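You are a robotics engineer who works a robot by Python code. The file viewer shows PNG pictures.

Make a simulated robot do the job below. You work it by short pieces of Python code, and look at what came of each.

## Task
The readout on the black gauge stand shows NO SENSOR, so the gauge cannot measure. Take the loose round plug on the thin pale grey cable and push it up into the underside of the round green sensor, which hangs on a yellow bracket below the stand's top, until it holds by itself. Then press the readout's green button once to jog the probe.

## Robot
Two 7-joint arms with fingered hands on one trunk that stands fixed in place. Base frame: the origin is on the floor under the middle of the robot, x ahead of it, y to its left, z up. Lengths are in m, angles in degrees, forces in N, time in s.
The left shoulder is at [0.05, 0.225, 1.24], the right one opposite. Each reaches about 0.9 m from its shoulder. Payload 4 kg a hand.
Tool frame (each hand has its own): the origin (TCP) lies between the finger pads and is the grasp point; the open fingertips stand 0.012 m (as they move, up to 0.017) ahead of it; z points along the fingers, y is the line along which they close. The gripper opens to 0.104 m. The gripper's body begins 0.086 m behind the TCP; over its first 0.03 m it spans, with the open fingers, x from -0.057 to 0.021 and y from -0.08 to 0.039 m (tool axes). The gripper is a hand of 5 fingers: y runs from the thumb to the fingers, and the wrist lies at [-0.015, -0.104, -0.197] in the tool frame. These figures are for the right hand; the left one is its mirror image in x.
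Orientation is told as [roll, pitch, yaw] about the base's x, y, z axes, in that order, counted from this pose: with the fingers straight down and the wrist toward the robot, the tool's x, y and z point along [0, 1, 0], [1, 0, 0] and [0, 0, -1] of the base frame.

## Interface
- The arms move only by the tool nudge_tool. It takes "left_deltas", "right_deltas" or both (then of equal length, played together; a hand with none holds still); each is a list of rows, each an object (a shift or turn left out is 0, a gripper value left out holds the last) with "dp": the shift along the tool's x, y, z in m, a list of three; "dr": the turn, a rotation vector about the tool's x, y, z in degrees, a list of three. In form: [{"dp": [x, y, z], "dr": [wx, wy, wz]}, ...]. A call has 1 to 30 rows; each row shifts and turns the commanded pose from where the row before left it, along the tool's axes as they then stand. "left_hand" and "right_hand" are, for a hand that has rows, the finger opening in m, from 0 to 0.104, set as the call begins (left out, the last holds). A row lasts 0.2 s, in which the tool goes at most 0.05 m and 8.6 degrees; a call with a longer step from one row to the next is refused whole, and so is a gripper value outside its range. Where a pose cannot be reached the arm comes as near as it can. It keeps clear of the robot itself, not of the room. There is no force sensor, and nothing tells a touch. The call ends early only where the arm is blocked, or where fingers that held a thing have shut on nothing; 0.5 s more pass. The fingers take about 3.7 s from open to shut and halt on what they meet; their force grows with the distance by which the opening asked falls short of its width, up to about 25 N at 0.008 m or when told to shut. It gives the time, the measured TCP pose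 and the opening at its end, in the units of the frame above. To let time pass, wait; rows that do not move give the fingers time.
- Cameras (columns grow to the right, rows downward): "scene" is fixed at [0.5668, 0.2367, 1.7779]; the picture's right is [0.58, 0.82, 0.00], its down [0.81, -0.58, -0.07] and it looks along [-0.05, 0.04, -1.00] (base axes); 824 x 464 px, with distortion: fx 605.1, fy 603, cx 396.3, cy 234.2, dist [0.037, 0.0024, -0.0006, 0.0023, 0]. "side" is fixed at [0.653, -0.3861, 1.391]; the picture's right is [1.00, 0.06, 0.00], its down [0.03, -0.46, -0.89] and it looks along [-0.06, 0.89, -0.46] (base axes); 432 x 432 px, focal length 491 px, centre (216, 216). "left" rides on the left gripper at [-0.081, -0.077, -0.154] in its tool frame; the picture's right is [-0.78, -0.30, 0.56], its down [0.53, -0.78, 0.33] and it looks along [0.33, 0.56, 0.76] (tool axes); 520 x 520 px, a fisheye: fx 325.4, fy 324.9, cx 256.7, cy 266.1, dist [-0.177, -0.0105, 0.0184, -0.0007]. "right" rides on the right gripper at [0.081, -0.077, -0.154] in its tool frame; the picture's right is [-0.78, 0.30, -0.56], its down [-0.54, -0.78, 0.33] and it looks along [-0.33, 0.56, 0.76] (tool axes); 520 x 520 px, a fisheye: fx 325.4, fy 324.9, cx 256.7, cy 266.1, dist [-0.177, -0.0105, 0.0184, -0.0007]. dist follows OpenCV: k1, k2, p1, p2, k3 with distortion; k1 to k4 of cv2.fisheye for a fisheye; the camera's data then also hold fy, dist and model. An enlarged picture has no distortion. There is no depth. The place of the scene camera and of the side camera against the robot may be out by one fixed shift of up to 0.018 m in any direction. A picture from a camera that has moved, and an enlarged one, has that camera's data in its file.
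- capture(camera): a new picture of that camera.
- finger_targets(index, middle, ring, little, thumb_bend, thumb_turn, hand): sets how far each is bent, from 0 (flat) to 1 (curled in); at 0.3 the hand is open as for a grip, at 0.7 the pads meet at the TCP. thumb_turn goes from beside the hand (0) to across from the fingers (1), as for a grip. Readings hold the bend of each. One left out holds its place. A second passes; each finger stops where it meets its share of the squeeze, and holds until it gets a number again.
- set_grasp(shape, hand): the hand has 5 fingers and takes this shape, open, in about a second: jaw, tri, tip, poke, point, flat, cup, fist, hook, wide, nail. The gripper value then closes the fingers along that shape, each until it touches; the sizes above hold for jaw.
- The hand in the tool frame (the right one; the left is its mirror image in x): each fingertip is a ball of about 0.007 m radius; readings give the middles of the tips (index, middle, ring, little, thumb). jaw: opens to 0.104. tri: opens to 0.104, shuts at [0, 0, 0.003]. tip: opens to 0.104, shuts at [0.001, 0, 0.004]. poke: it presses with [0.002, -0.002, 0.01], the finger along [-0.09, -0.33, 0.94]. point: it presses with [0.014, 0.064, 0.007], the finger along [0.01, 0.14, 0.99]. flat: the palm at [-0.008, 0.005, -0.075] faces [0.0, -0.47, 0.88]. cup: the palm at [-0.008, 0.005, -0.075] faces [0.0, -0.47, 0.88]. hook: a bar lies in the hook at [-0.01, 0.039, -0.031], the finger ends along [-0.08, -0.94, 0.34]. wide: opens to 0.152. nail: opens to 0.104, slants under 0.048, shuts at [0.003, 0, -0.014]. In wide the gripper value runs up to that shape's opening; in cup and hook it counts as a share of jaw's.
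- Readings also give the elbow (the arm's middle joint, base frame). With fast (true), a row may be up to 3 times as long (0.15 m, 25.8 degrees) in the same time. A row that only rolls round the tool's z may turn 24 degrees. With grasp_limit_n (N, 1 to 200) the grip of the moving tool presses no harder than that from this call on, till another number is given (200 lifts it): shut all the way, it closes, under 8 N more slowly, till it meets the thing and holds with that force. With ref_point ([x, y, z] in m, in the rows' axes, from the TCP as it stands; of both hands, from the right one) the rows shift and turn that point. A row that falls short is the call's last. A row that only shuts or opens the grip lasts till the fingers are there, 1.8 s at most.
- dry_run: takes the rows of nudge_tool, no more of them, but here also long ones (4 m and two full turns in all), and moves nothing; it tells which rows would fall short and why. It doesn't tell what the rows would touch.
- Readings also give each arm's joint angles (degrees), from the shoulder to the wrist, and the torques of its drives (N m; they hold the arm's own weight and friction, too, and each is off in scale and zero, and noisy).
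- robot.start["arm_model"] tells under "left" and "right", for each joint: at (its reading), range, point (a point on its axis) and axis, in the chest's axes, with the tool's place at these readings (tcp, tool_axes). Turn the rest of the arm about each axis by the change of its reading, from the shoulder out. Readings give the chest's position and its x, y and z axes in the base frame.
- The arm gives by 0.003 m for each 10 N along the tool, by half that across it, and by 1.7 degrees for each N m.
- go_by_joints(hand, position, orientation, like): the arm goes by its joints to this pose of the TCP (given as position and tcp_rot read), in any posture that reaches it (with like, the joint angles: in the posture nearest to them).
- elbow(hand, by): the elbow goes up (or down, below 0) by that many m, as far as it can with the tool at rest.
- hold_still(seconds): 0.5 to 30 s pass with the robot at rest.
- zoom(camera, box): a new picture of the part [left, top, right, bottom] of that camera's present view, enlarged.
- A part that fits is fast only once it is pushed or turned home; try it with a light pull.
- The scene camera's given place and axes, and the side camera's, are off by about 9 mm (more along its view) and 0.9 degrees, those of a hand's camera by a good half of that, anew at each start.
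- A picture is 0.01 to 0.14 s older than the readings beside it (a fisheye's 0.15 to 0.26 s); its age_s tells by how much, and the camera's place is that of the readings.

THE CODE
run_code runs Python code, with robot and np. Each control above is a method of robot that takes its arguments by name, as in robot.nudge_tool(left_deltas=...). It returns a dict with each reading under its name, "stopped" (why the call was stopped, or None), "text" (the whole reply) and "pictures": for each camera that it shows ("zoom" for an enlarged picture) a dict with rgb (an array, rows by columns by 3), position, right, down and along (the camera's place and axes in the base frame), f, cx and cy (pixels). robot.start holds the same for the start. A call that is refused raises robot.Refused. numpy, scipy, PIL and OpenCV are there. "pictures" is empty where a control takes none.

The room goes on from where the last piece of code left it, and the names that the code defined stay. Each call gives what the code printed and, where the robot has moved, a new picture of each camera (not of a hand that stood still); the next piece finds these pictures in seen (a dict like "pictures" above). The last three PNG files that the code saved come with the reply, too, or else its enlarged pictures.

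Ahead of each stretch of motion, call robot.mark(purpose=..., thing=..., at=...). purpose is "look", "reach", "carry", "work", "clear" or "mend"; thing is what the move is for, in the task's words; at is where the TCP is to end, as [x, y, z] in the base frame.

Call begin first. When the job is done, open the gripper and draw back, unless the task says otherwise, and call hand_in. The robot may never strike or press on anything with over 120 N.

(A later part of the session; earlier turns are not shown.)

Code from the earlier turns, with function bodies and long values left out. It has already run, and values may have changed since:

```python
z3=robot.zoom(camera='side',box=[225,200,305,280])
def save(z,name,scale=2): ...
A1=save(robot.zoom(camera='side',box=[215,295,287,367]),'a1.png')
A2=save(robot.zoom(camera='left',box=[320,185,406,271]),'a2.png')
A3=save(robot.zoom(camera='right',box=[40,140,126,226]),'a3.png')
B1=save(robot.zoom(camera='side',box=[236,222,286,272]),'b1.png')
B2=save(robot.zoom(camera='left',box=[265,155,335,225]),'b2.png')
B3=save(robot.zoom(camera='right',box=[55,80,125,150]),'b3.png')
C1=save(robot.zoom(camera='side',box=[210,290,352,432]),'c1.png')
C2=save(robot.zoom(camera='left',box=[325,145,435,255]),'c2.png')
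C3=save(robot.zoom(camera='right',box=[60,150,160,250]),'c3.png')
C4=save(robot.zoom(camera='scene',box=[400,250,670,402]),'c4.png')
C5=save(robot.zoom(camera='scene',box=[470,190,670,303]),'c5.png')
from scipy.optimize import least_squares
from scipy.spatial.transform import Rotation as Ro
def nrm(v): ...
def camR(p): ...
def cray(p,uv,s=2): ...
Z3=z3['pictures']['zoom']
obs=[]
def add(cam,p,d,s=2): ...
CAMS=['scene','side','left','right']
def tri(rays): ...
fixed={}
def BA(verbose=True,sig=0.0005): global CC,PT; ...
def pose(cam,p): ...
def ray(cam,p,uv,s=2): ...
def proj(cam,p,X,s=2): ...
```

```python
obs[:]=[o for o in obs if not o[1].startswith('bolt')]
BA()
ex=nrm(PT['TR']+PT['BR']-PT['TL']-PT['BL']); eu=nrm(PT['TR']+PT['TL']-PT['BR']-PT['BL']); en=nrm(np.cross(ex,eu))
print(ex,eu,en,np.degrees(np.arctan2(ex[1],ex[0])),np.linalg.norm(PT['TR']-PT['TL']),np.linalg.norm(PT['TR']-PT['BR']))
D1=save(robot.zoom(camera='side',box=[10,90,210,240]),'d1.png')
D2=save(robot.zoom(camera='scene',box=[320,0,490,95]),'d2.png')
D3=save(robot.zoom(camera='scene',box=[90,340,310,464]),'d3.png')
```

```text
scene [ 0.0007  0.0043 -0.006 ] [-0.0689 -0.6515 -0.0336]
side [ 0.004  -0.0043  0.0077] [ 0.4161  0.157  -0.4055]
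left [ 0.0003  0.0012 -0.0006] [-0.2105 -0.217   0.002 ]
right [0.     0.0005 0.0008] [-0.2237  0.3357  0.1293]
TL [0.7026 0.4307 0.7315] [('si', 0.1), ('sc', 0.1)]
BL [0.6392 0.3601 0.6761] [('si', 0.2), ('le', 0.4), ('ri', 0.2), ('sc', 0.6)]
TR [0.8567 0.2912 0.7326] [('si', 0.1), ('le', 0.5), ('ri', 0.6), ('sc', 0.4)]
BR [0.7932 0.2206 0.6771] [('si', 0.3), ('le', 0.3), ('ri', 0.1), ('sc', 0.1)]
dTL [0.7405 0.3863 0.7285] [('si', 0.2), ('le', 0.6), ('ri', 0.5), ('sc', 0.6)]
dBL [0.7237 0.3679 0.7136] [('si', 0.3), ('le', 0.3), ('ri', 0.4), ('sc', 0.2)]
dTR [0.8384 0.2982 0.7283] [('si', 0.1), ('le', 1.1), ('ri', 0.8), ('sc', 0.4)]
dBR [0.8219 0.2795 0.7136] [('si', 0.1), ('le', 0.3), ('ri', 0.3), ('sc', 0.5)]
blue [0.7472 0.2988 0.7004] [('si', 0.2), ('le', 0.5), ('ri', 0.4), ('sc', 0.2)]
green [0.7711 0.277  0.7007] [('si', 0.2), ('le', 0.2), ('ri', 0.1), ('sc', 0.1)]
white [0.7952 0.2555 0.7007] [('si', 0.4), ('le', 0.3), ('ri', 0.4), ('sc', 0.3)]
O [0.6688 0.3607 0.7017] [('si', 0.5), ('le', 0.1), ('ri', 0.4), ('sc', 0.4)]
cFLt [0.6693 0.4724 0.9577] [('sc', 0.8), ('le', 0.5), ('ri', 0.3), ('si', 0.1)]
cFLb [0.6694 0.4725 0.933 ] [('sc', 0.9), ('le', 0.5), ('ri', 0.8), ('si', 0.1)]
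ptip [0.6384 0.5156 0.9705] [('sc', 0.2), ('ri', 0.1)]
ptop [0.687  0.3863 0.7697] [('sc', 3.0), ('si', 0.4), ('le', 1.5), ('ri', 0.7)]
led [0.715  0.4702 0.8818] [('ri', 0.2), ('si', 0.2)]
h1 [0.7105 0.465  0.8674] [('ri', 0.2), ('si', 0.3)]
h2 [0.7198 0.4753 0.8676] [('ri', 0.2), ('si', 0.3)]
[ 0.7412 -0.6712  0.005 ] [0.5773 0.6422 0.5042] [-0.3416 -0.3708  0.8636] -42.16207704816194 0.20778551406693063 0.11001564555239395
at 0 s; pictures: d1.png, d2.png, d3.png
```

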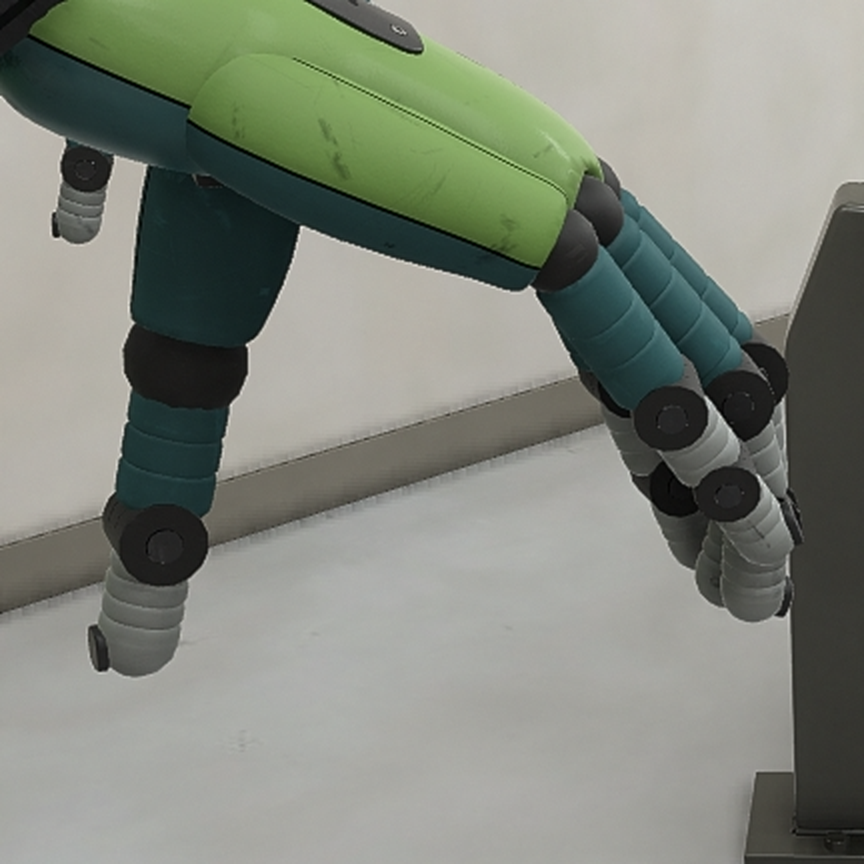

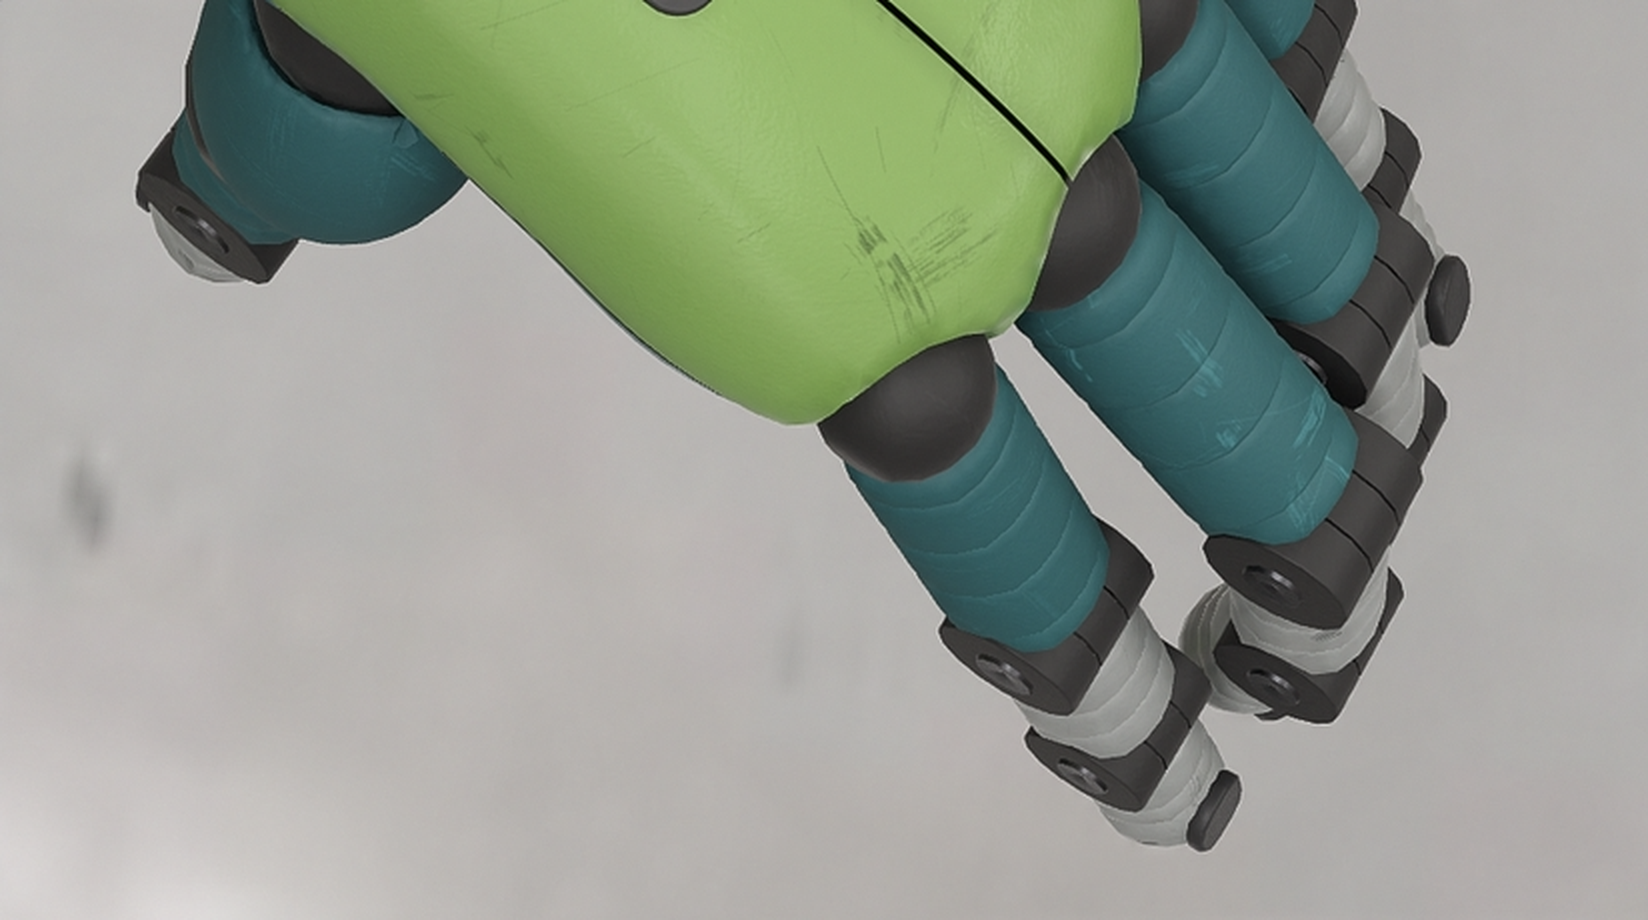

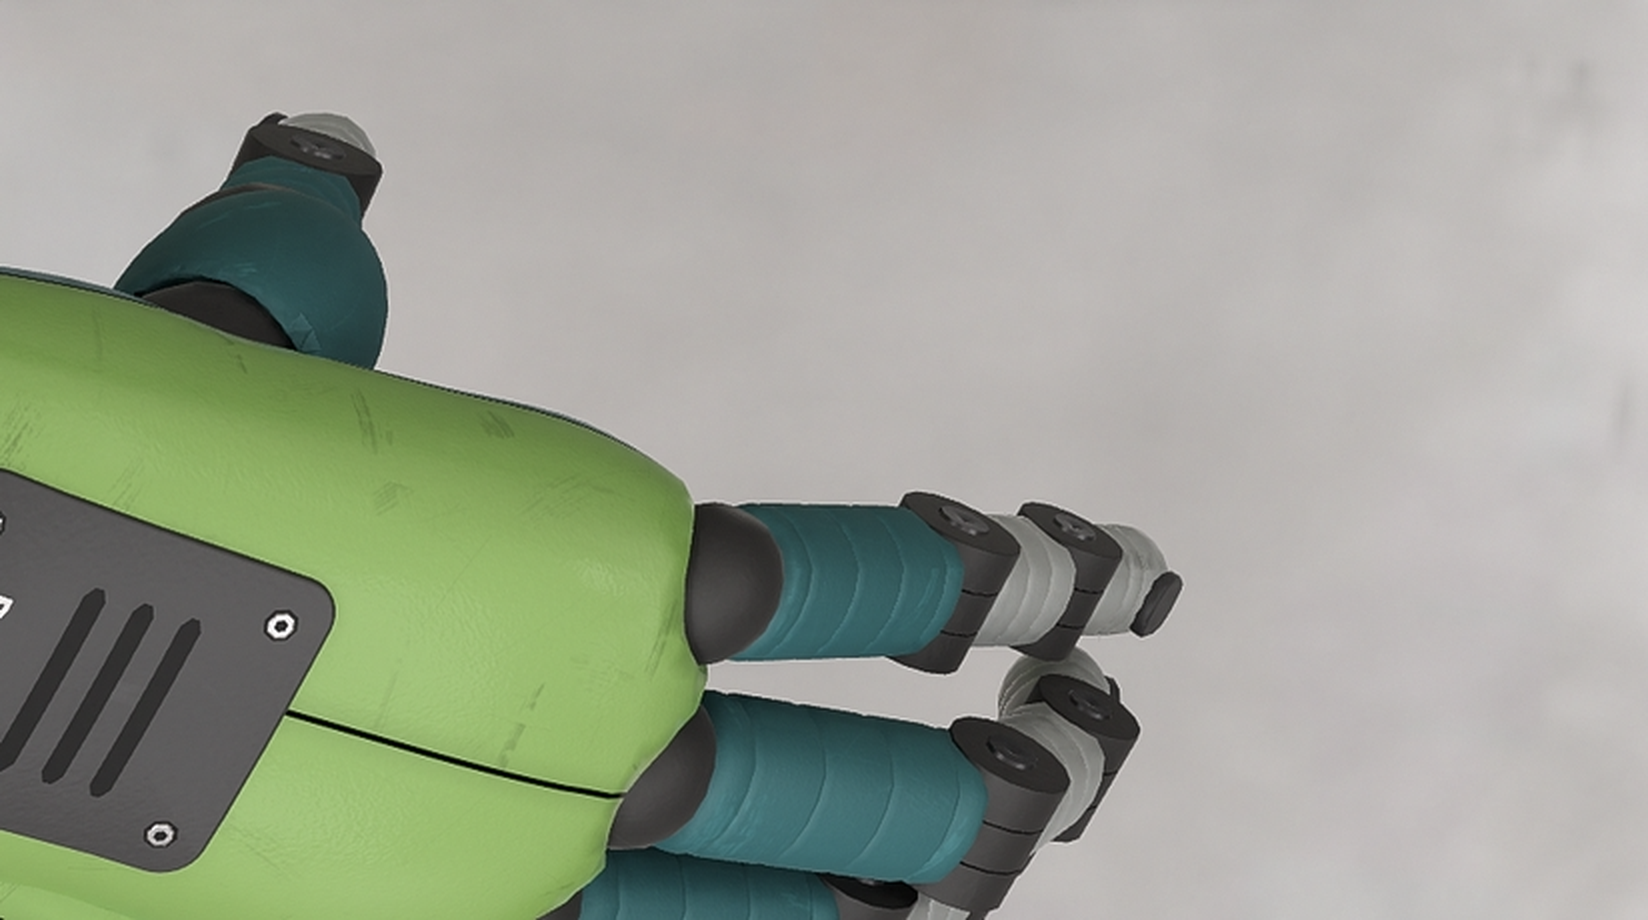

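```python
R0=np.array([[0,1,0],[1,0,0],[0,0,-1.]]).T
def rot2R(r): return Ro.from_euler('xyz',r,degrees=True).as_matrix()@R0
def R2rot(R): return Ro.from_matrix(R@R0.T).as_euler('xyz',degrees=True)
def tcp(st,h): return np.array(st[h+'_position']),rot2R(st[h+'_tcp_rot'])
def tips(st,h):
    p,R=tcp(st,h);return p+np.array(st[h+'_fingertips'])@R.T
S0=robot.start
tl,tr=tips(S0,'left'),tips(S0,'right')
print(proj('side',D1,[tr[4],tl[4],tr[2],tr[3]]),proj('scene',D2,[tl[0],tl[4],tl[1]]),proj('scene',D3,[tr[0],tr[4],tr[1]]))
fixed.update(rth=(tr[4],0.001),lth=(tl[4],0.001),lix=(tl[0],0.001),rix=(tr[0],0.001))
add('side',D1,dict(rth=(138,634),lth=(78,220)))
add('scene',D2,dict(lix=(1162,787)))
add('scene',D3,dict(rix=(1114,580)))
BA()
```

```text
[[140.6018 682.4142]
 [ 83.0185 244.9297]
 [766.2319 634.2951]
 [776.1703 573.9476]] [[1205.3199  795.1932]
 [ 266.7211  207.5801]
 [1293.1556  666.1265]] [[1121.7424  580.097 ]
 [ 324.6172  169.0863]
 [1067.4705  694.3096]]
scene [ 0.0039  0.003  -0.0076] [-0.2543 -0.6581  0.2471]
side [0.0052 0.0049 0.001 ] [ 0.4171  0.3679 -0.4197]
left [0.0018 0.0042 0.0034] [-0.1181 -0.1454  0.041 ]
right [-0.0013  0.0021  0.0044] [-0.4074  0.4701  0.1183]
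TL [0.7091 0.4341 0.7156] [('si', 0.0), ('sc', 0.0)]
BL [0.6444 0.3624 0.6589] [('si', 0.6), ('le', 0.4), ('ri', 0.4), ('sc', 0.6)]
TR [0.8653 0.2918 0.7171] [('si', 0.2), ('le', 0.5), ('ri', 0.6), ('sc', 0.6)]
BR [0.8005 0.22   0.6608] [('si', 0.3), ('le', 0.3), ('ri', 0.0), ('sc', 0.3)]
dTL [0.7474 0.3888 0.7125] [('si', 0.2), ('le', 0.5), ('ri', 0.6), ('sc', 0.5)]
dBL [0.7303 0.3702 0.6973] [('si', 0.6), ('le', 0.2), ('ri', 0.6), ('sc', 0.2)]
dTR [0.8466 0.2989 0.7127] [('si', 0.1), ('le', 0.9), ('ri', 0.8), ('sc', 0.3)]
dBR [0.8299 0.2799 0.6978] [('si', 0.2), ('le', 0.3), ('ri', 0.4), ('sc', 0.7)]
blue [0.7539 0.2998 0.6841] [('si', 0.2), ('le', 0.4), ('ri', 0.4), ('sc', 0.2)]
green [0.7782 0.2775 0.6846] [('si', 0.2), ('le', 0.2), ('ri', 0.1), ('sc', 0.2)]
white [0.8026 0.2555 0.6847] [('si', 0.4), ('le', 0.4), ('ri', 0.4), ('sc', 0.4)]
O [0.6744 0.363  0.6851] [('si', 0.2), ('le', 0.2), ('ri', 0.4), ('sc', 0.5)]
cFLt [0.675  0.4771 0.9456] [('sc', 0.6), ('le', 0.4), ('ri', 0.4), ('si', 0.5)]
cFLb [0.6752 0.4772 0.9204] [('sc', 1.0), ('le', 0.6), ('ri', 0.7), ('si', 0.3)]
ptip [0.6437 0.5213 0.9584] [('sc', 0.1), ('ri', 0.1)]
ptop [0.6929 0.3892 0.7543] [('sc', 3.2), ('si', 0.4), ('le', 1.6), ('ri', 0.7)]
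led [0.7216 0.4747 0.8683] [('ri', 0.1), ('si', 0.1)]
h1 [0.717  0.4693 0.8536] [('ri', 0.3), ('si', 0.4)]
h2 [0.7265 0.4798 0.8538] [('ri', 0.2), ('si', 0.3)]
rth None [('si', 0.2)]
lth None [('si', 0.8)]
lix None [('sc', 0.7)]
rix None [('sc', 0.8)]
at 0 s; pictures: none, as the robot has not moved
```

```python
ex=nrm(PT['TR']+PT['BR']-PT['TL']-PT['BL']); eu=nrm(PT['TR']+PT['TL']-PT['BR']-PT['BL']); en=nrm(np.cross(ex,eu))
print(ex,eu,en,np.degrees(np.arctan2(ex[1],ex[0])),np.linalg.norm(PT['TR']-PT['TL']),np.linalg.norm(PT['TR']-PT['BR']))
ring=tri([ray('side',A1,(452,603)),ray('left',A2,(608,484)),ray('right',A3,(685,660)),ray('scene',C5,(343,728))])
print('ring',ring,'axis',nrm(PT['ptop']-ring),np.linalg.norm(PT['ptop']-ring))
gl=tri([ray('left',A2,(447,648)),ray('right',A3,(560,617)),ray('scene',C5,(438,550))]);print('gland',gl)
# cable: match curves between left and right by epipolar search
cl=np.array([(510,378),(480,368),(430,385),(380,425),(330,480),(285,550),(245,625),(205,682),(160,722),(122,758),(111,805),(125,860),(160,895),(200,903),(260,885),(320,825),(380,745),(447,648)],float)
cr=np.array([(680,562),(668,530),(630,502),(580,477),(520,459),(460,453),(420,452),(390,440),(360,438),(320,452),(295,475),(290,500),(305,527),(350,555),(420,580),(490,600),(560,617)],float)
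cs=np.array([(465,322),(458,270),(425,200),(380,140),(330,102),(285,92),(245,108),(226,145),(235,175),(240,192),(200,205),(140,230),(85,262),(57,305),(68,350),(120,398),(200,452),(280,508),(345,552)],float)
cc=np.array([(418,712),(432,680),(455,600),(485,500),(515,415),(550,360),(600,325),(640,292),(651,255),(630,218),(590,193),(545,186),(495,203),(457,250),(442,320),(442,420),(438,550)],float)
def dens(c,n=400):
    d=np.r_[0,np.cumsum(np.linalg.norm(np.diff(c,axis=0),axis=1))];t=np.linspace(0,d[-1],n)
    return np.c_[np.interp(t,d,c[:,0]),np.interp(t,d,c[:,1])]
cable=[]
for uv in cl:
    o,d=ray('left',A2,uv);X=o+np.outer(np.linspace(0.55,0.9,700),d)
    e=sum(np.min(np.linalg.norm(proj(c,p,X)[:,None]-dens(k)[None],axis=2),axis=1)**2 for c,p,k in (('right',A3,cr),('side',A1,cs),('scene',C5,cc)))
    cable.append(X[np.argmin(e)]);print(cable[-1],round(e.min()**.5,1))
cable=np.array(cable);print('len',np.linalg.norm(np.diff(cable,axis=0),axis=1).sum())
AM=robot.start['arm_model'];CH=np.array([0,0,1.24])
def fk(q,h='left',full=False):
    m=AM[h];R=np.eye(3);t=np.zeros(3);pts=[]
    for i in range(7):
        p=np.array(m['point'][i]);pts.append(R@p+t+CH)
        Ri=Ro.from_rotvec(nrm(m['axis'][i])*np.radians(q[i]-m['at'][i])).as_matrix()
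        t=t+R@(p-Ri@p);R=R@Ri
    P=R@np.array(m['tcp'])+t+CH;RR=R@np.array(m['tool_axes']).T
    return (P,RR,np.array(pts)) if full else (P,RR)
for e in (2,10,20,30,40,50):
    q=list(AM['left']['at']);q[3]=e;P,R,pts=fk(q,full=True);print(e,np.linalg.norm(pts[5]-pts[1]))
```

```text
[ 0.7387 -0.674   0.0079] [0.5785 0.6406 0.5049] [-0.3453 -0.3684  0.8632] -42.37467355290329 0.21126507490293225 0.1119231259439303
ring [0.6934 0.3827 0.7   ] axis [-0.0084  0.1189  0.9929] 0.054655126616351676
gland [0.6763 0.4278 0.6709]
[0.6929 0.3886 0.7543] 11.5
[0.6907 0.392  0.7645] 1.0
[0.6832 0.3996 0.775 ] 0.9
[0.675  0.4093 0.778 ] 1.8
[0.6669 0.421  0.7748] 1.9
[0.6591 0.4344 0.7642] 2.8
[0.6535 0.4496 0.7458] 6.7
[0.6526 0.4662 0.725 ] 5.4
[0.6541 0.4837 0.7067] 4.0
[0.6532 0.498  0.6938] 4.7
[0.6457 0.5044 0.685 ] 2.2
[0.6338 0.5039 0.6782] 2.1
[0.6246 0.4967 0.6749] 1.3
[0.6214 0.4874 0.6736] 2.3
[0.6231 0.4725 0.6744] 10.2
[0.635  0.4572 0.6759] 8.8
[0.6545 0.4434 0.6717] 10.7
[0.6761 0.4266 0.6715] 9.1
len 0.303186023449971
2 0.680603404279647
10 0.6809117986914149
20 0.6766376838956855
30 0.6672185103266738
40 0.6527261606021548
50 0.6332712561933006
at 0 s; pictures: none, as the robot has not moved
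```

```python
def frame(xa,zhead,zel=0):
    x=nrm(xa);z=np.array([np.cos(np.radians(zhead)),np.sin(np.radians(zhead)),0]);z=nrm(z-x*(z@x))
    R=np.c_[x,np.cross(z,x),z]
    return R@Ro.from_rotvec([0,np.radians(zel),0]).as_matrix()
def ik(P,R,q0,h='left',w=1e-4):
    rg=np.array(AM[h]['range'],float);q0=np.clip(q0,rg[:,0]+.1,rg[:,1]-.1)
    def f(q):
        p,r=fk(q,h);return np.r_[(p-P)*10,Ro.from_matrix(r@R.T).as_rotvec(),(q-q0)*w]
    s=least_squares(f,q0,bounds=(rg[:,0],rg[:,1]));e=f(s.x)
    return s.x,np.linalg.norm(e[:3])/10,np.degrees(np.linalg.norm(e[3:6]))
pax=nrm(PT['ptop']-ring);G=PT['ptop']-0.034*pax;print(G)
W=np.array([0.015,-0.104,-0.197]);SH=np.array([0.05,0.225,1.24])
for hd in (30,40,48,55,65):
  for el in (0,-10,-20):
    R=frame(pax,hd,el)
    for q0 in ([60,30,0,30,0,-30,-100],[60,30,0,30,90,-30,160],[60,30,0,30,-90,30,0]):
        q,e1,e2=ik(G,R,np.array(q0,float));print('grasp',hd,el,round(np.linalg.norm(G+R@W-SH),3),q.round(0),round(e1,4),round(e2,1))
I=np.array([0.715,0.48,0.79])
for hd in (-35,-25,-15,-5,5,15):
    R=frame([0,0,-1],hd)
    q,e1,e2=ik(I,R,np.array([60,30,0,30,90,-30,0.]));print('ins',hd,round(np.linalg.norm(I+R@W-SH),3),q.round(0),round(e1,4),round(e2,1))
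```

```text
[0.6932 0.3851 0.7205]
grasp 30 0 0.675 [ 29.  16. -16.  22.  -0.  44. -61.] 0.0 0.0
grasp 30 0 0.675 [ 31.   7.  35.  22. 121. -49. 130.] 0.0 0.0
grasp 30 0 0.675 [ 31.   7.  36.  22. -60.  49. -50.] 0.0 0.0
grasp 30 -10 0.655 [ 25.  23. -26.  39.   8.  27. -53.] 0.0 0.0
grasp 30 -10 0.655 [ 24.   7.  25.  39. 113. -36. 156.] 0.0 0.0
grasp 30 -10 0.655 [ 25.   6.  26.  39. -69.  36. -24.] 0.0 0.0
grasp 30 -20 0.642 [ 27.  30. -38.  46.  17.  17. -44.] 0.0 0.0
grasp 30 -20 0.642 [ 22.  21. -10.  46. 136. -20. 172.] 0.0 0.0
grasp 30 -20 0.642 [ 22.  12.  12.  46. -77.  28.   4.] 0.0 0.0
grasp 40 0 0.667 [ 26.  12.  -7.  30.   7.  35. -75.] 0.0 0.0
grasp 40 0 0.667 [ 29.   0.  42.  30. 122. -40. 125.] 0.0 0.0
grasp 40 0 0.667 [ 30.  -0.  44.  30. -60.  41. -55.] 0.0 0.0
grasp 40 -10 0.647 [ 21.  17. -12.  44.  14.  18. -69.] 0.0 0.0
grasp 40 -10 0.647 [ 24.   0.  31.  44. 112. -27. 151.] 0.0 0.0
grasp 40 -10 0.647 [ 24.  -0.  33.  44. -70.  27. -28.] 0.0 0.0
grasp 40 -20 0.632 [ 22.  22. -20.  51.  24.   7. -65.] 0.0 0.0
grasp 40 -20 0.632 [ 20.  16.  -4.  51. 132.  -8. 172.] 0.0 0.0
grasp 40 -20 0.632 [ 20.   8.  11.  51. -80.  15.   9.] 0.0 0.0
grasp 48 0 0.665 [ 26.   7.   3.  32.   9.  31. -86.] 0.0 0.0
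grasp 48 0 0.665 [ 31.  -4.  50.  32. 124. -37. 116.] 0.0 0.0
grasp 48 0 0.665 [ 32.  -5.  52.  32. -58.  37. -64.] 0.0 0.0
grasp 48 -10 0.644 [ 21.   8.   2.  45.  13.  15. -82.] 0.0 0.0
grasp 48 -10 0.644 [ 27.  -5.  40.  45. 113. -22. 142.] 0.0 0.0
grasp 48 -10 0.644 [ 27.  -6.  41.  45. -69.  23. -37.] 0.0 0.0
grasp 48 -20 0.629 [ 20.  11.  -0.  52.  20.   1. -80.] 0.0 0.0
grasp 48 -20 0.629 [ 20.   9.   3.  52. 125.  -2. 172.] 0.0 0.0
grasp 48 -20 0.629 [ 21.  16. -11.  52. -94.  -6.  44.] 0.0 0.0
grasp 55 0 0.668 [ 36.  19. -64.  30. -81. -48.  67.] 0.0 0.0
grasp 55 0 0.668 [ 34.  -7.  59.  30. 127. -36. 104.] 0.0 0.0
grasp 55 0 0.668 [ 35.  -7.  61.  30. -55.  37. -75.] 0.0 0.0
grasp 55 -10 0.646 [ 30.  22. -48.  44. -78. -35.  55.] 0.0 0.0
grasp 55 -10 0.646 [ 31. -10.  51.  44. 115. -21. 130.] 0.0 0.0
grasp 55 -10 0.646 [ 31. -11.  53.  44. -67.  22. -50.] 0.0 0.0
grasp 55 -20 0.631 [ 23.   1.  17.  51.  11.  -0. -88.] 0.0 0.0
grasp 55 -20 0.631 [ 22.   2.  15.  51. 113.   1. 172.] 0.0 0.0
grasp 55 -20 0.631 [ 22.   3.  11.  51. -78.  -3.   8.] 0.0 0.0
grasp 65 0 0.676 [ 38.  11. -60.  21. -75. -51.  60.] 0.0 0.0
grasp 65 0 0.676 [ 40.  -7.  71.  21. 138. -40.  84.] 0.0 0.0
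grasp 65 0 0.676 [ 40.  -7.  72.  21. -44.  40. -96.] 0.0 0.0
grasp 65 -10 0.655 [ 31.  16. -41.  39. -72. -40.  45.] 0.0 0.0
grasp 65 -10 0.655 [ 40. -15.  72.  39. 123. -24. 105.] 0.0 0.0
grasp 65 -10 0.655 [  27.    7.  -10.   39. -102.  -29.   45.] 0.0 0.0
grasp 65 -20 0.638 [ 25.  11. -13.  48. -70. -25.  23.] 0.0 0.0
grasp 65 -20 0.638 [ 30. -11.  39.  50.  90.   1. 172.] 0.0008 1.8
grasp 65 -20 0.638 [ 25.  -0.  12.  48. -89. -14.  17.] 0.0 0.0
ins -35 0.702 [ 42.  21.  37.   7. 123. -42. -57.] 0.0049 4.9
ins -25 0.687 [ 41.  18.  45.   7. 129. -42. -69.] 0.0013 1.2
ins -15 0.677 [ 39.  10.  58.  19. 128. -37. -76.] 0.0 0.0
ins -5 0.675 [ 41.   4.  71.  22. 131. -36. -90.] 0.0 0.0
ins 5 0.68 [  44.    5.   79.   14.  144.  -43. -110.] 0.0 0.0
ins 15 0.692 [ 44.  10. -12.   7.  75.  52.  49.] 0.0025 2.5
at 0 s; pictures: none, as the robot has not moved
```

```python
knob=tri([ray('side',C1,(320,468)),ray('left',C2,(526,677)),ray('right',C3,(538,610)),ray('scene',C4,(566,338))]);print('knob',knob)
Rg=frame(pax,48);print('knob in tool',Rg.T@(knob-G),'switch',Rg.T@(PT['O']-G))
print('cable in tool',(cable-G)@Rg)
def rows_from(poses,P,R):
    rows=[]
    for p,r in poses:
        rows.append(dict(dp=[float(v) for v in R.T@(p-P)],dr=[float(v) for v in np.degrees(Ro.from_matrix(R.T@r).as_rotvec())]));P,R=p,r
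    return rows
def slerp(Ra,Rb,t): return Ra@Ro.from_rotvec(Ro.from_matrix(Ra.T@Rb).as_rotvec()*t).as_matrix()
def bez(pts,t):
    pts=[np.array(p,float) for p in pts]
    while len(pts)>1: pts=[a*(1-t)+b*t for a,b in zip(pts[:-1],pts[1:])]
    return pts[0]
def ease(n,a=0.25):
    t=(np.arange(n)+.5)/n;v=np.minimum(1,np.minimum(t,1-t)/a);return np.cumsum(v)/v.sum()
def mx(rows): return len(rows),max(np.linalg.norm(r['dp']) for r in rows),max(np.linalg.norm(r['dr']) for r in rows)
P0,Rs=tcp(S0,'left')
PG=G-0.075*Rg[:,2]+np.array([0,0,0.008])
def approach(n): return [(bez([P0,P0+[0.06,0,-0.12],PG-0.10*Rg[:,2]+[0,0,0.06],PG],t),slerp(Rs,Rg,t)) for t in ease(n)]
print(mx(rows_from(approach(20),P0,Rs)))
Ri=frame([0,0,-1],-8)
Rm=rot2R([0,-50,20]);print(Rm)
plan=approach(10)+[(G,Rg),(G+[0,0,0.04],Rg)]
M=np.array([0.66,0.42,0.77])
plan+=[(G+[0,0,0.04]+(M-G-[0,0,0.04])*t,slerp(Rg,Rm,t)) for t in (.33,.66,1)]
plan+=[(M+(I-[0,0,0.015]-M)*t,slerp(Rm,Ri,t)) for t in (.33,.66,1)]+[(I+[0,0,0.015],Ri)]
print(robot.dry_run(left_deltas=rows_from(plan,P0,Rs))['text'])
print(robot.dry_run(left_deltas=rows_from(plan[:11],P0,Rs))['text'])
```

```text
knob [0.7126 0.3297 0.6943]
knob in tool [-0.0328  0.049  -0.0255] switch [-0.0376 -0.0022 -0.026 ]
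cable in tool [[ 0.034   0.0004 -0.0004]
 [ 0.0445 -0.0026 -0.0003]
 [ 0.0559 -0.0124 -0.0006]
 [ 0.0601 -0.0247  0.0008]
 [ 0.0584 -0.0387  0.0043]
 [ 0.0495 -0.0543  0.0097]
 [ 0.0332 -0.0703  0.0187]
 [ 0.0145 -0.0838  0.032 ]
 [-0.0017 -0.0958  0.0474]
 [-0.0127 -0.1072  0.0583]
 [-0.0206 -0.1178  0.0587]
 [-0.0274 -0.1268  0.0509]
 [-0.0314 -0.1291  0.0397]
 [-0.0338 -0.1254  0.0308]
 [-0.0348 -0.1141  0.0209]
 [-0.0352 -0.095   0.0176]
 [-0.0412 -0.0717  0.0209]
 [-0.0436 -0.0446  0.0231]]
(20, np.float64(0.040960863137741034), np.float64(6.813217205707012))
[[-0.342   0.604   0.7198]
 [ 0.9397  0.2198  0.262 ]
 [ 0.      0.766  -0.6428]]
left hand would fall short: row 5, 6, 7, 8, 9, 10, 11, 12, 13, 14, 15, 16, 17, 18, 19 (row 5: joint 1, 2 at its end (1 is at the shoulder); short by 0.01 m and 2.0 degrees; another posture of the arm reaches the last pose)
left fingertips at the last pose, as now bent (base frame): [[0.725, 0.537, 0.811], [0.726, 0.538, 0.794], [0.722, 0.54, 0.777], [0.703, 0.539, 0.762], [0.707, 0.422, 0.805]]
left hand would fall short: row 5, 6, 7, 8, 9, 10, 11 (row 5: joint 1, 2 at its end (1 is at the shoulder); short by 0.01 m and 2.0 degrees; another posture of the arm reaches the last pose)
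left fingertips at the last pose, as now bent (base frame): [[0.737, 0.348, 0.719], [0.738, 0.35, 0.736], [0.736, 0.349, 0.753], [0.721, 0.339, 0.77], [0.649, 0.426, 0.715]]
at 0 s; pictures: scene, side
```

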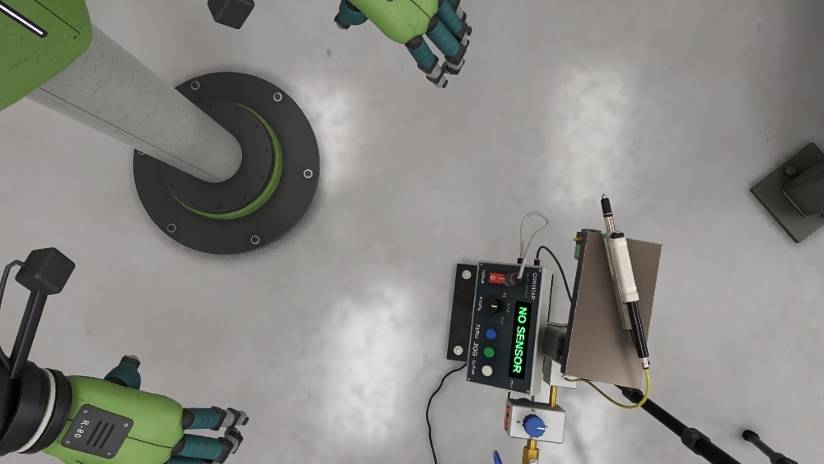

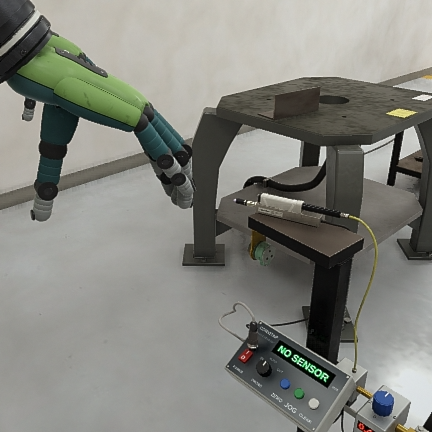

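```python
def tail(Rg,Ri,I):
    plan=[(G,Rg),(G+[0,0,0.04],Rg)]
    plan+=[(G+[0,0,0.04]+(M-G-[0,0,0.04])*t,slerp(Rg,Rm,t)) for t in (.33,.66,1)]
    plan+=[(M+(I-[0,0,0.015]-M)*t,slerp(Rm,Ri,t)) for t in (.33,.66,1)]+[(I+[0,0,0.015],Ri)]
    return plan
for c1 in ([0.15,0,-0.1],[0.1,-0.05,-0.25],[0.0,0,-0.3],[0.2,-0.05,-0.2]):
  for pw in (1,2,3):
    ap=[(bez([P0,P0+c1,PG-0.10*Rg[:,2]+[0,0,0.06],PG],t),slerp(Rs,Rg,t**pw)) for t in np.linspace(.1,1,10)]
    print(c1,pw,robot.dry_run(left_deltas=rows_from(ap+tail(Rg,Ri,I),P0,Rs))['text'].split('\n')[0])
```

```text
[0.15, 0, -0.1] 1 left hand would fall short: row 5, 6, 7, 8, 9, 10, 11, 12, 13, 14, 15, 16, 17, 18, 19 (row 5: joint 1, 2 at its end (1 is at the shoulder); short by 0.007 m and 1.0 degrees; another posture of the arm reaches the last pose)
[0.15, 0, -0.1] 2 left hand would fall short: row 6, 7, 8, 9, 10, 11, 12, 13, 14, 15, 16, 17, 18, 19 (row 6: joint 1, 2 at its end (1 is at the shoulder); short by 0.03 m and 6.0 degrees; another posture of the arm reaches the last pose)
[0.15, 0, -0.1] 3 left hand would fall short: row 6, 7, 8, 9, 10, 11, 12, 13, 14, 15, 16, 17, 18, 19 (row 6: joint 1, 2 at its end (1 is at the shoulder); short by 0.011 m and 2.0 degrees; another posture of the arm reaches the last pose)
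[0.1, -0.05, -0.25] 1 left hand would fall short: row 5, 6, 7, 8, 9, 10, 11, 12, 13, 14, 15, 16, 17, 18, 19 (row 5: joint 1, 2 at its end (1 is at the shoulder); short by 0.054 m and 10.0 degrees; another posture of the arm reaches the last pose)
[0.1, -0.05, -0.25] 2 left hand would fall short: row 5, 6, 7, 8, 9, 10, 11, 12, 13, 14, 15, 16, 17, 18, 19 (row 5: joint 1, 2 at its end (1 is at the shoulder); short by 0.014 m and 2.0 degrees; another posture of the arm reaches the last pose)
[0.1, -0.05, -0.25] 3 left hand would fall short: row 6, 7, 8, 9, 10, 11, 12, 13, 14, 15, 16, 17, 18, 19 (row 6: joint 1, 2 at its end (1 is at the shoulder); short by 0.044 m and 9.0 degrees; another posture of the arm reaches the last pose)
[0.0, 0, -0.3] 1 left hand would fall short: row 1, 2, 3, 4, 5, 6, 7, 8, 9, 10, 11, 12, 13, 14, 15, 16, 17, 18, 19 (row 1: joint 4 at its end (1 is at the shoulder); short by 0.011 m and 1.0 degrees; another posture of the arm reaches the last pose)
[0.0, 0, -0.3] 2 left hand would fall short: row 5, 6, 7, 8, 9, 10, 11, 12, 13, 14, 15, 16, 17, 18, 19 (row 5: joint 1, 2 at its end (1 is at the shoulder); short by 0.015 m and 3.0 degrees; another posture of the arm reaches the last pose)
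[0.0, 0, -0.3] 3 left hand would fall short: row 6, 7, 8, 9, 10, 11, 12, 13, 14, 15, 16, 17, 18, 19 (row 6: joint 1, 2 at its end (1 is at the shoulder); short by 0.045 m and 9.0 degrees; another posture of the arm reaches the last pose)
[0.2, -0.05, -0.2] 1 left hand would fall short: row 5, 6, 7, 8, 9, 10, 11, 12, 13, 14, 15, 16, 17, 18, 19 (row 5: joint 1, 2 at its end (1 is at the shoulder); short by 0.044 m and 8.0 degrees; another posture of the arm reaches the last pose)
[0.2, -0.05, -0.2] 2 left hand would fall short: row 5, 6, 7, 8, 9, 10, 11, 12, 13, 14, 15, 16, 17, 18, 19 (row 5: joint 1, 2 at its end (1 is at the shoulder); short by 0.009 m and 2.0 degrees; another posture of the arm reaches the last pose)
[0.2, -0.05, -0.2] 3 left hand would fall short: row 6, 7, 8, 9, 10, 11, 12, 13, 14, 15, 16, 17, 18, 19 (row 6: joint 1, 2 at its end (1 is at the shoulder); short by 0.04 m and 8.0 degrees; another posture of the arm reaches the last pose)
at 0 s; pictures: scene, side
```

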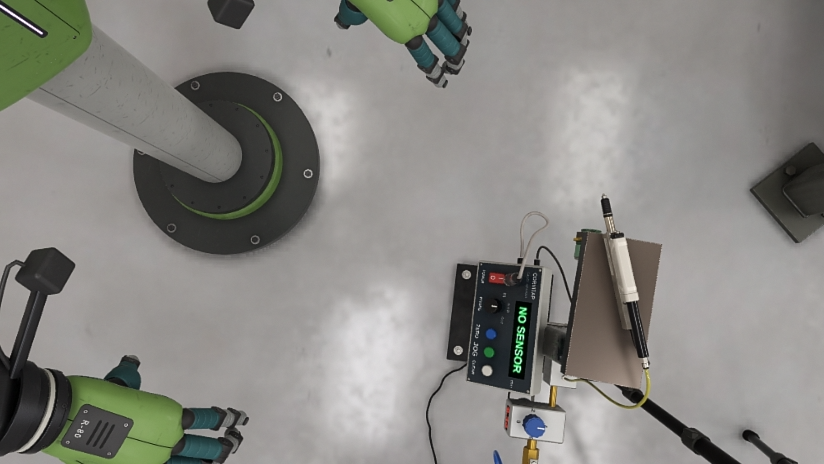

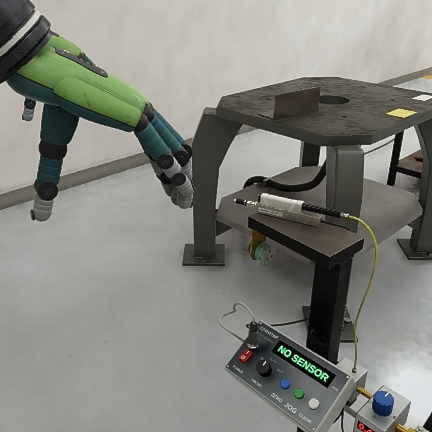

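```python
PG=G-0.12*Rg[:,2]+np.array([0,0,0.01]);print(PG,R2rot(Rg))
qs=np.array(S0['left_joint angles'])
CAML=np.array([-0.081,-0.077,-0.154])
for q0 in ([20,0,40,55,100,-30,140],[20,-10,50,55,100,-30,120],[20,10,20,55,120,-30,140],[30,20,-50,55,-80,-40,60],[20,5,-10,55,-120,-40,70]):
    q,e1,e2=ik(PG,Rg,np.array(q0,float));print(q.round(1),round(e1,4),fk(q,full=True)[2][[3,5]])
    for t in np.linspace(0,1,6):
        p,r,pts=fk(qs+(q-qs)*t,full=True);print('   ',p,'cam',p+r@CAML,'elbow',pts[3])
    qq=q
    for p,r in [(PG+(G-PG)*t,Rg) for t in (.3,.6)]+tail(Rg,Ri,I):
        qq,e1,e2=ik(p,r,qq);print('      ->',qq.round(0),round(e1,4))
```

```text
[0.6126 0.2968 0.7404] [ 85.2539  -4.9425 -42.    ]
[ 13.7 -23.   42.8  65.6 116.4 -30.1 126.9] 0.0 [[0.1421 0.1008 0.9254]
 [0.4025 0.223  0.7625]]
    [0.3802 0.3633 1.1784] cam [0.3447 0.2575 1.3325] elbow [0.0551 0.5679 1.313 ]
    [0.4601 0.3319 1.2142] cam [0.4002 0.3677 1.3912] elbow [0.0842 0.5664 1.1678]
    [0.5263 0.3773 1.2415] cam [0.4414 0.5245 1.3271] elbow [0.1127 0.5036 1.0366]
    [0.5807 0.4622 1.1709] cam [0.4722 0.609  1.1171] elbow [0.1348 0.3907 0.9429]
    [0.6174 0.4723 0.9745] cam [0.4826 0.5126 0.8464] elbow [0.1456 0.2478 0.9035]
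    [0.6126 0.2968 0.7404] cam [0.4527 0.2252 0.666 ] elbow [0.1421 0.1008 0.9254]
      -> [ 18. -18.  45.  58. 118. -31. 126.] 0.0
      -> [ 23. -13.  47.  49. 119. -33. 123.] 0.0
      -> [ 31.  -5.  51.  32. 123. -37. 116.] 0.0
      -> [ 26.  -9.  43.  49. 118. -28. 129.] 0.0
      -> [ 23.  -8.  38.  55. 125. -23. 156.] 0.0
      -> [ 17.  -2.  27.  60. 149. -15. 172.] 0.0
      -> [ 19.  -8.  35.  64. 164. -11. 172.] 0.0023
      -> [ 35. -16.  60.  58. 164. -11. 172.] 0.0058
      -> [ 55. -16.  89.  57. 164.   3. 172.] 0.0084
      -> [ 67.  16. 147.  36. 164.  42. 141.] 0.0079
      -> [ 73.  14. 147.  46. 164.  46. 139.] 0.0077
[ 13.7 -23.   42.8  65.6 116.4 -30.1 126.9] 0.0 [[0.1421 0.1008 0.9254]
 [0.4025 0.223  0.7625]]
    [0.3802 0.3633 1.1784] cam [0.3447 0.2575 1.3325] elbow [0.0551 0.5679 1.313 ]
    [0.4601 0.3319 1.2142] cam [0.4002 0.3677 1.3912] elbow [0.0842 0.5664 1.1678]
    [0.5263 0.3773 1.2415] cam [0.4414 0.5245 1.3271] elbow [0.1127 0.5036 1.0366]
    [0.5807 0.4622 1.1709] cam [0.4722 0.609  1.1171] elbow [0.1348 0.3907 0.9429]
    [0.6174 0.4723 0.9745] cam [0.4826 0.5126 0.8464] elbow [0.1456 0.2478 0.9035]
    [0.6126 0.2968 0.7404] cam [0.4527 0.2252 0.666 ] elbow [0.1421 0.1008 0.9254]
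      -> [ 18. -18.  45.  58. 118. -31. 126.] 0.0
      -> [ 23. -13.  47.  49. 119. -33. 123.] 0.0
      -> [ 31.  -5.  51.  32. 123. -37. 116.] 0.0
      -> [ 26.  -9.  43.  49. 118. -28. 129.] 0.0
      -> [ 23.  -8.  38.  55. 125. -23. 156.] 0.0
      -> [ 17.  -2.  27.  60. 149. -15. 172.] 0.0
      -> [ 19.  -8.  35.  64. 164. -11. 172.] 0.0023
      -> [ 35. -16.  60.  58. 164. -11. 172.] 0.0058
      -> [ 55. -16.  89.  57. 164.   3. 172.] 0.0084
      -> [ 67.  16. 147.  36. 164.  42. 141.] 0.0079
      -> [ 73.  14. 147.  46. 164.  46. 139.] 0.0077
[ 11.1 -19.9  35.4  65.6 126.7 -26.6 122.3] 0.0 [[0.1299 0.1166 0.9163]
 [0.4025 0.223  0.7625]]
    [0.3802 0.3633 1.1784] cam [0.3447 0.2575 1.3325] elbow [0.0551 0.5679 1.313 ]
    [0.4559 0.3234 1.2035] cam [0.4036 0.3628 1.3821] elbow [0.0831 0.5671 1.1706]
    [0.5239 0.3571 1.2295] cam [0.4513 0.5109 1.3149] elbow [0.1083 0.5075 1.0407]
    [0.5827 0.4375 1.1663] cam [0.4846 0.5903 1.1095] elbow [0.1262 0.3993 0.9455]
    [0.6209 0.4556 0.977 ] cam [0.4903 0.4988 0.8455] elbow [0.1339 0.2611 0.9015]
    [0.6126 0.2968 0.7404] cam [0.4527 0.2252 0.666 ] elbow [0.1299 0.1166 0.9163]
      -> [ 16. -16.  37.  58. 128. -28. 122.] 0.0
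      -> [ 21. -11.  40.  49. 129. -30. 120.] 0.0
      -> [ 30.  -3.  44.  32. 132. -35. 114.] 0.0
      -> [ 24.  -6.  36.  49. 129. -25. 125.] 0.0
      -> [ 21.  -5.  31.  55. 138. -21. 149.] 0.0
      -> [ 17.  -2.  26.  60. 151. -15. 171.] 0.0
      -> [ 19.  -8.  35.  64. 164. -11. 172.] 0.0023
      -> [ 35. -16.  60.  58. 164. -11. 172.] 0.0058
      -> [ 55. -16.  89.  57. 164.   3. 172.] 0.0084
      -> [ 67.  16. 147.  36. 164.  42. 141.] 0.0079
      -> [ 73.  14. 147.  46. 164.  46. 139.] 0.0077
[ 17.5  25.7 -51.8  65.6 -82.5 -49.6  45.3] 0.0 [[0.1585 0.3628 0.9364]
 [0.4025 0.2231 0.7626]]
    [0.3802 0.3633 1.1784] cam [0.3447 0.2575 1.3325] elbow [0.0551 0.5679 1.313 ]
    [0.4888 0.4776 1.1358] cam [0.4376 0.3533 1.2705] elbow [0.075  0.5741 1.2197]
    [0.5429 0.5685 1.0343] cam [0.5005 0.4095 1.1297] elbow [0.0974 0.5541 1.1289]
    [0.5701 0.579  0.916 ] cam [0.5216 0.3983 0.9505] elbow [0.1203 0.5096 1.0477]
    [0.5977 0.4875 0.8149] cam [0.4996 0.3275 0.7835] elbow [0.1414 0.444  0.982 ]
    [0.6126 0.2968 0.7404] cam [0.4527 0.2252 0.666 ] elbow [0.1585 0.3628 0.9364]
      -> [ 21.  26. -53.  58. -85. -47.  52.] 0.0
      -> [ 26.  25. -55.  49. -88. -45.  60.] 0.0
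      -> [ 33.  21. -60.  32. -94. -44.  75.] 0.0
      -> [ 30.  28. -55.  49. -86. -41.  61.] 0.0
      -> [ 27.  31. -51.  55. -82. -42.  82.] 0.0
      -> [ 23.  33. -46.  60. -78. -41. 104.] 0.0
      -> [ 19.  35. -40.  64. -74. -39. 127.] 0.0
      -> [ 23.  33. -42.  53. -83. -41. 168.] 0.0
      -> [ 20.  19.  -6.  52. -90. -22. 172.] 0.0044
      -> [ 27.   7.  28.  47. -90.  -2. 172.] 0.0076
      -> [ 26.   6.  28.  52. -90.  -2. 172.] 0.0055
[   5.5    7.3  -12.3   65.6 -124.7  -27.2   54. ] 0.0 [[0.1029 0.2653 0.8958]
 [0.4025 0.2231 0.7626]]
    [0.3802 0.3633 1.1784] cam [0.3447 0.2575 1.3325] elbow [0.0551 0.5679 1.313 ]
    [0.5165 0.4858 1.1896] cam [0.4359 0.3591 1.3065] elbow [0.0773 0.5721 1.1993]
    [0.568  0.6036 1.1297] cam [0.5018 0.4354 1.189 ] elbow [0.094  0.5386 1.0895]
    [0.5829 0.6255 1.0155] cam [0.5336 0.4419 1.0055] elbow [0.1038 0.4708 0.9959]
    [0.6045 0.5198 0.878 ] cam [0.5164 0.3655 0.81  ] elbow [0.1064 0.3763 0.9288]
    [0.6126 0.2968 0.7404] cam [0.4527 0.2252 0.666 ] elbow [0.1029 0.2653 0.8958]
      -> [  11.   10.  -15.   58. -125.  -28.   60.] 0.0
      -> [  17.   13.  -18.   49. -127.  -31.   67.] 0.0
      -> [  27.   14.  -26.   32. -132.  -35.   81.] 0.0
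      -> [  21.   16.  -16.   49. -128.  -25.   69.] 0.0
      -> [  17.   17.  -14.   55. -119.  -25.   88.] 0.0
      -> [  15.   19.  -11.   60. -110.  -24.  106.] 0.0
      -> [  12.   20.   -7.   64. -101.  -21.  125.] 0.0
      -> [  18.   24.  -17.   53. -106.  -30.  169.] 0.0
      -> [ 20.  19.  -6.  52. -90. -22. 172.] 0.0044
      -> [ 27.   7.  28.  47. -90.  -2. 172.] 0.0076
      -> [ 26.   6.  28.  52. -90.  -2. 172.] 0.0055
at 0 s; pictures: none, as the robot has not moved
```

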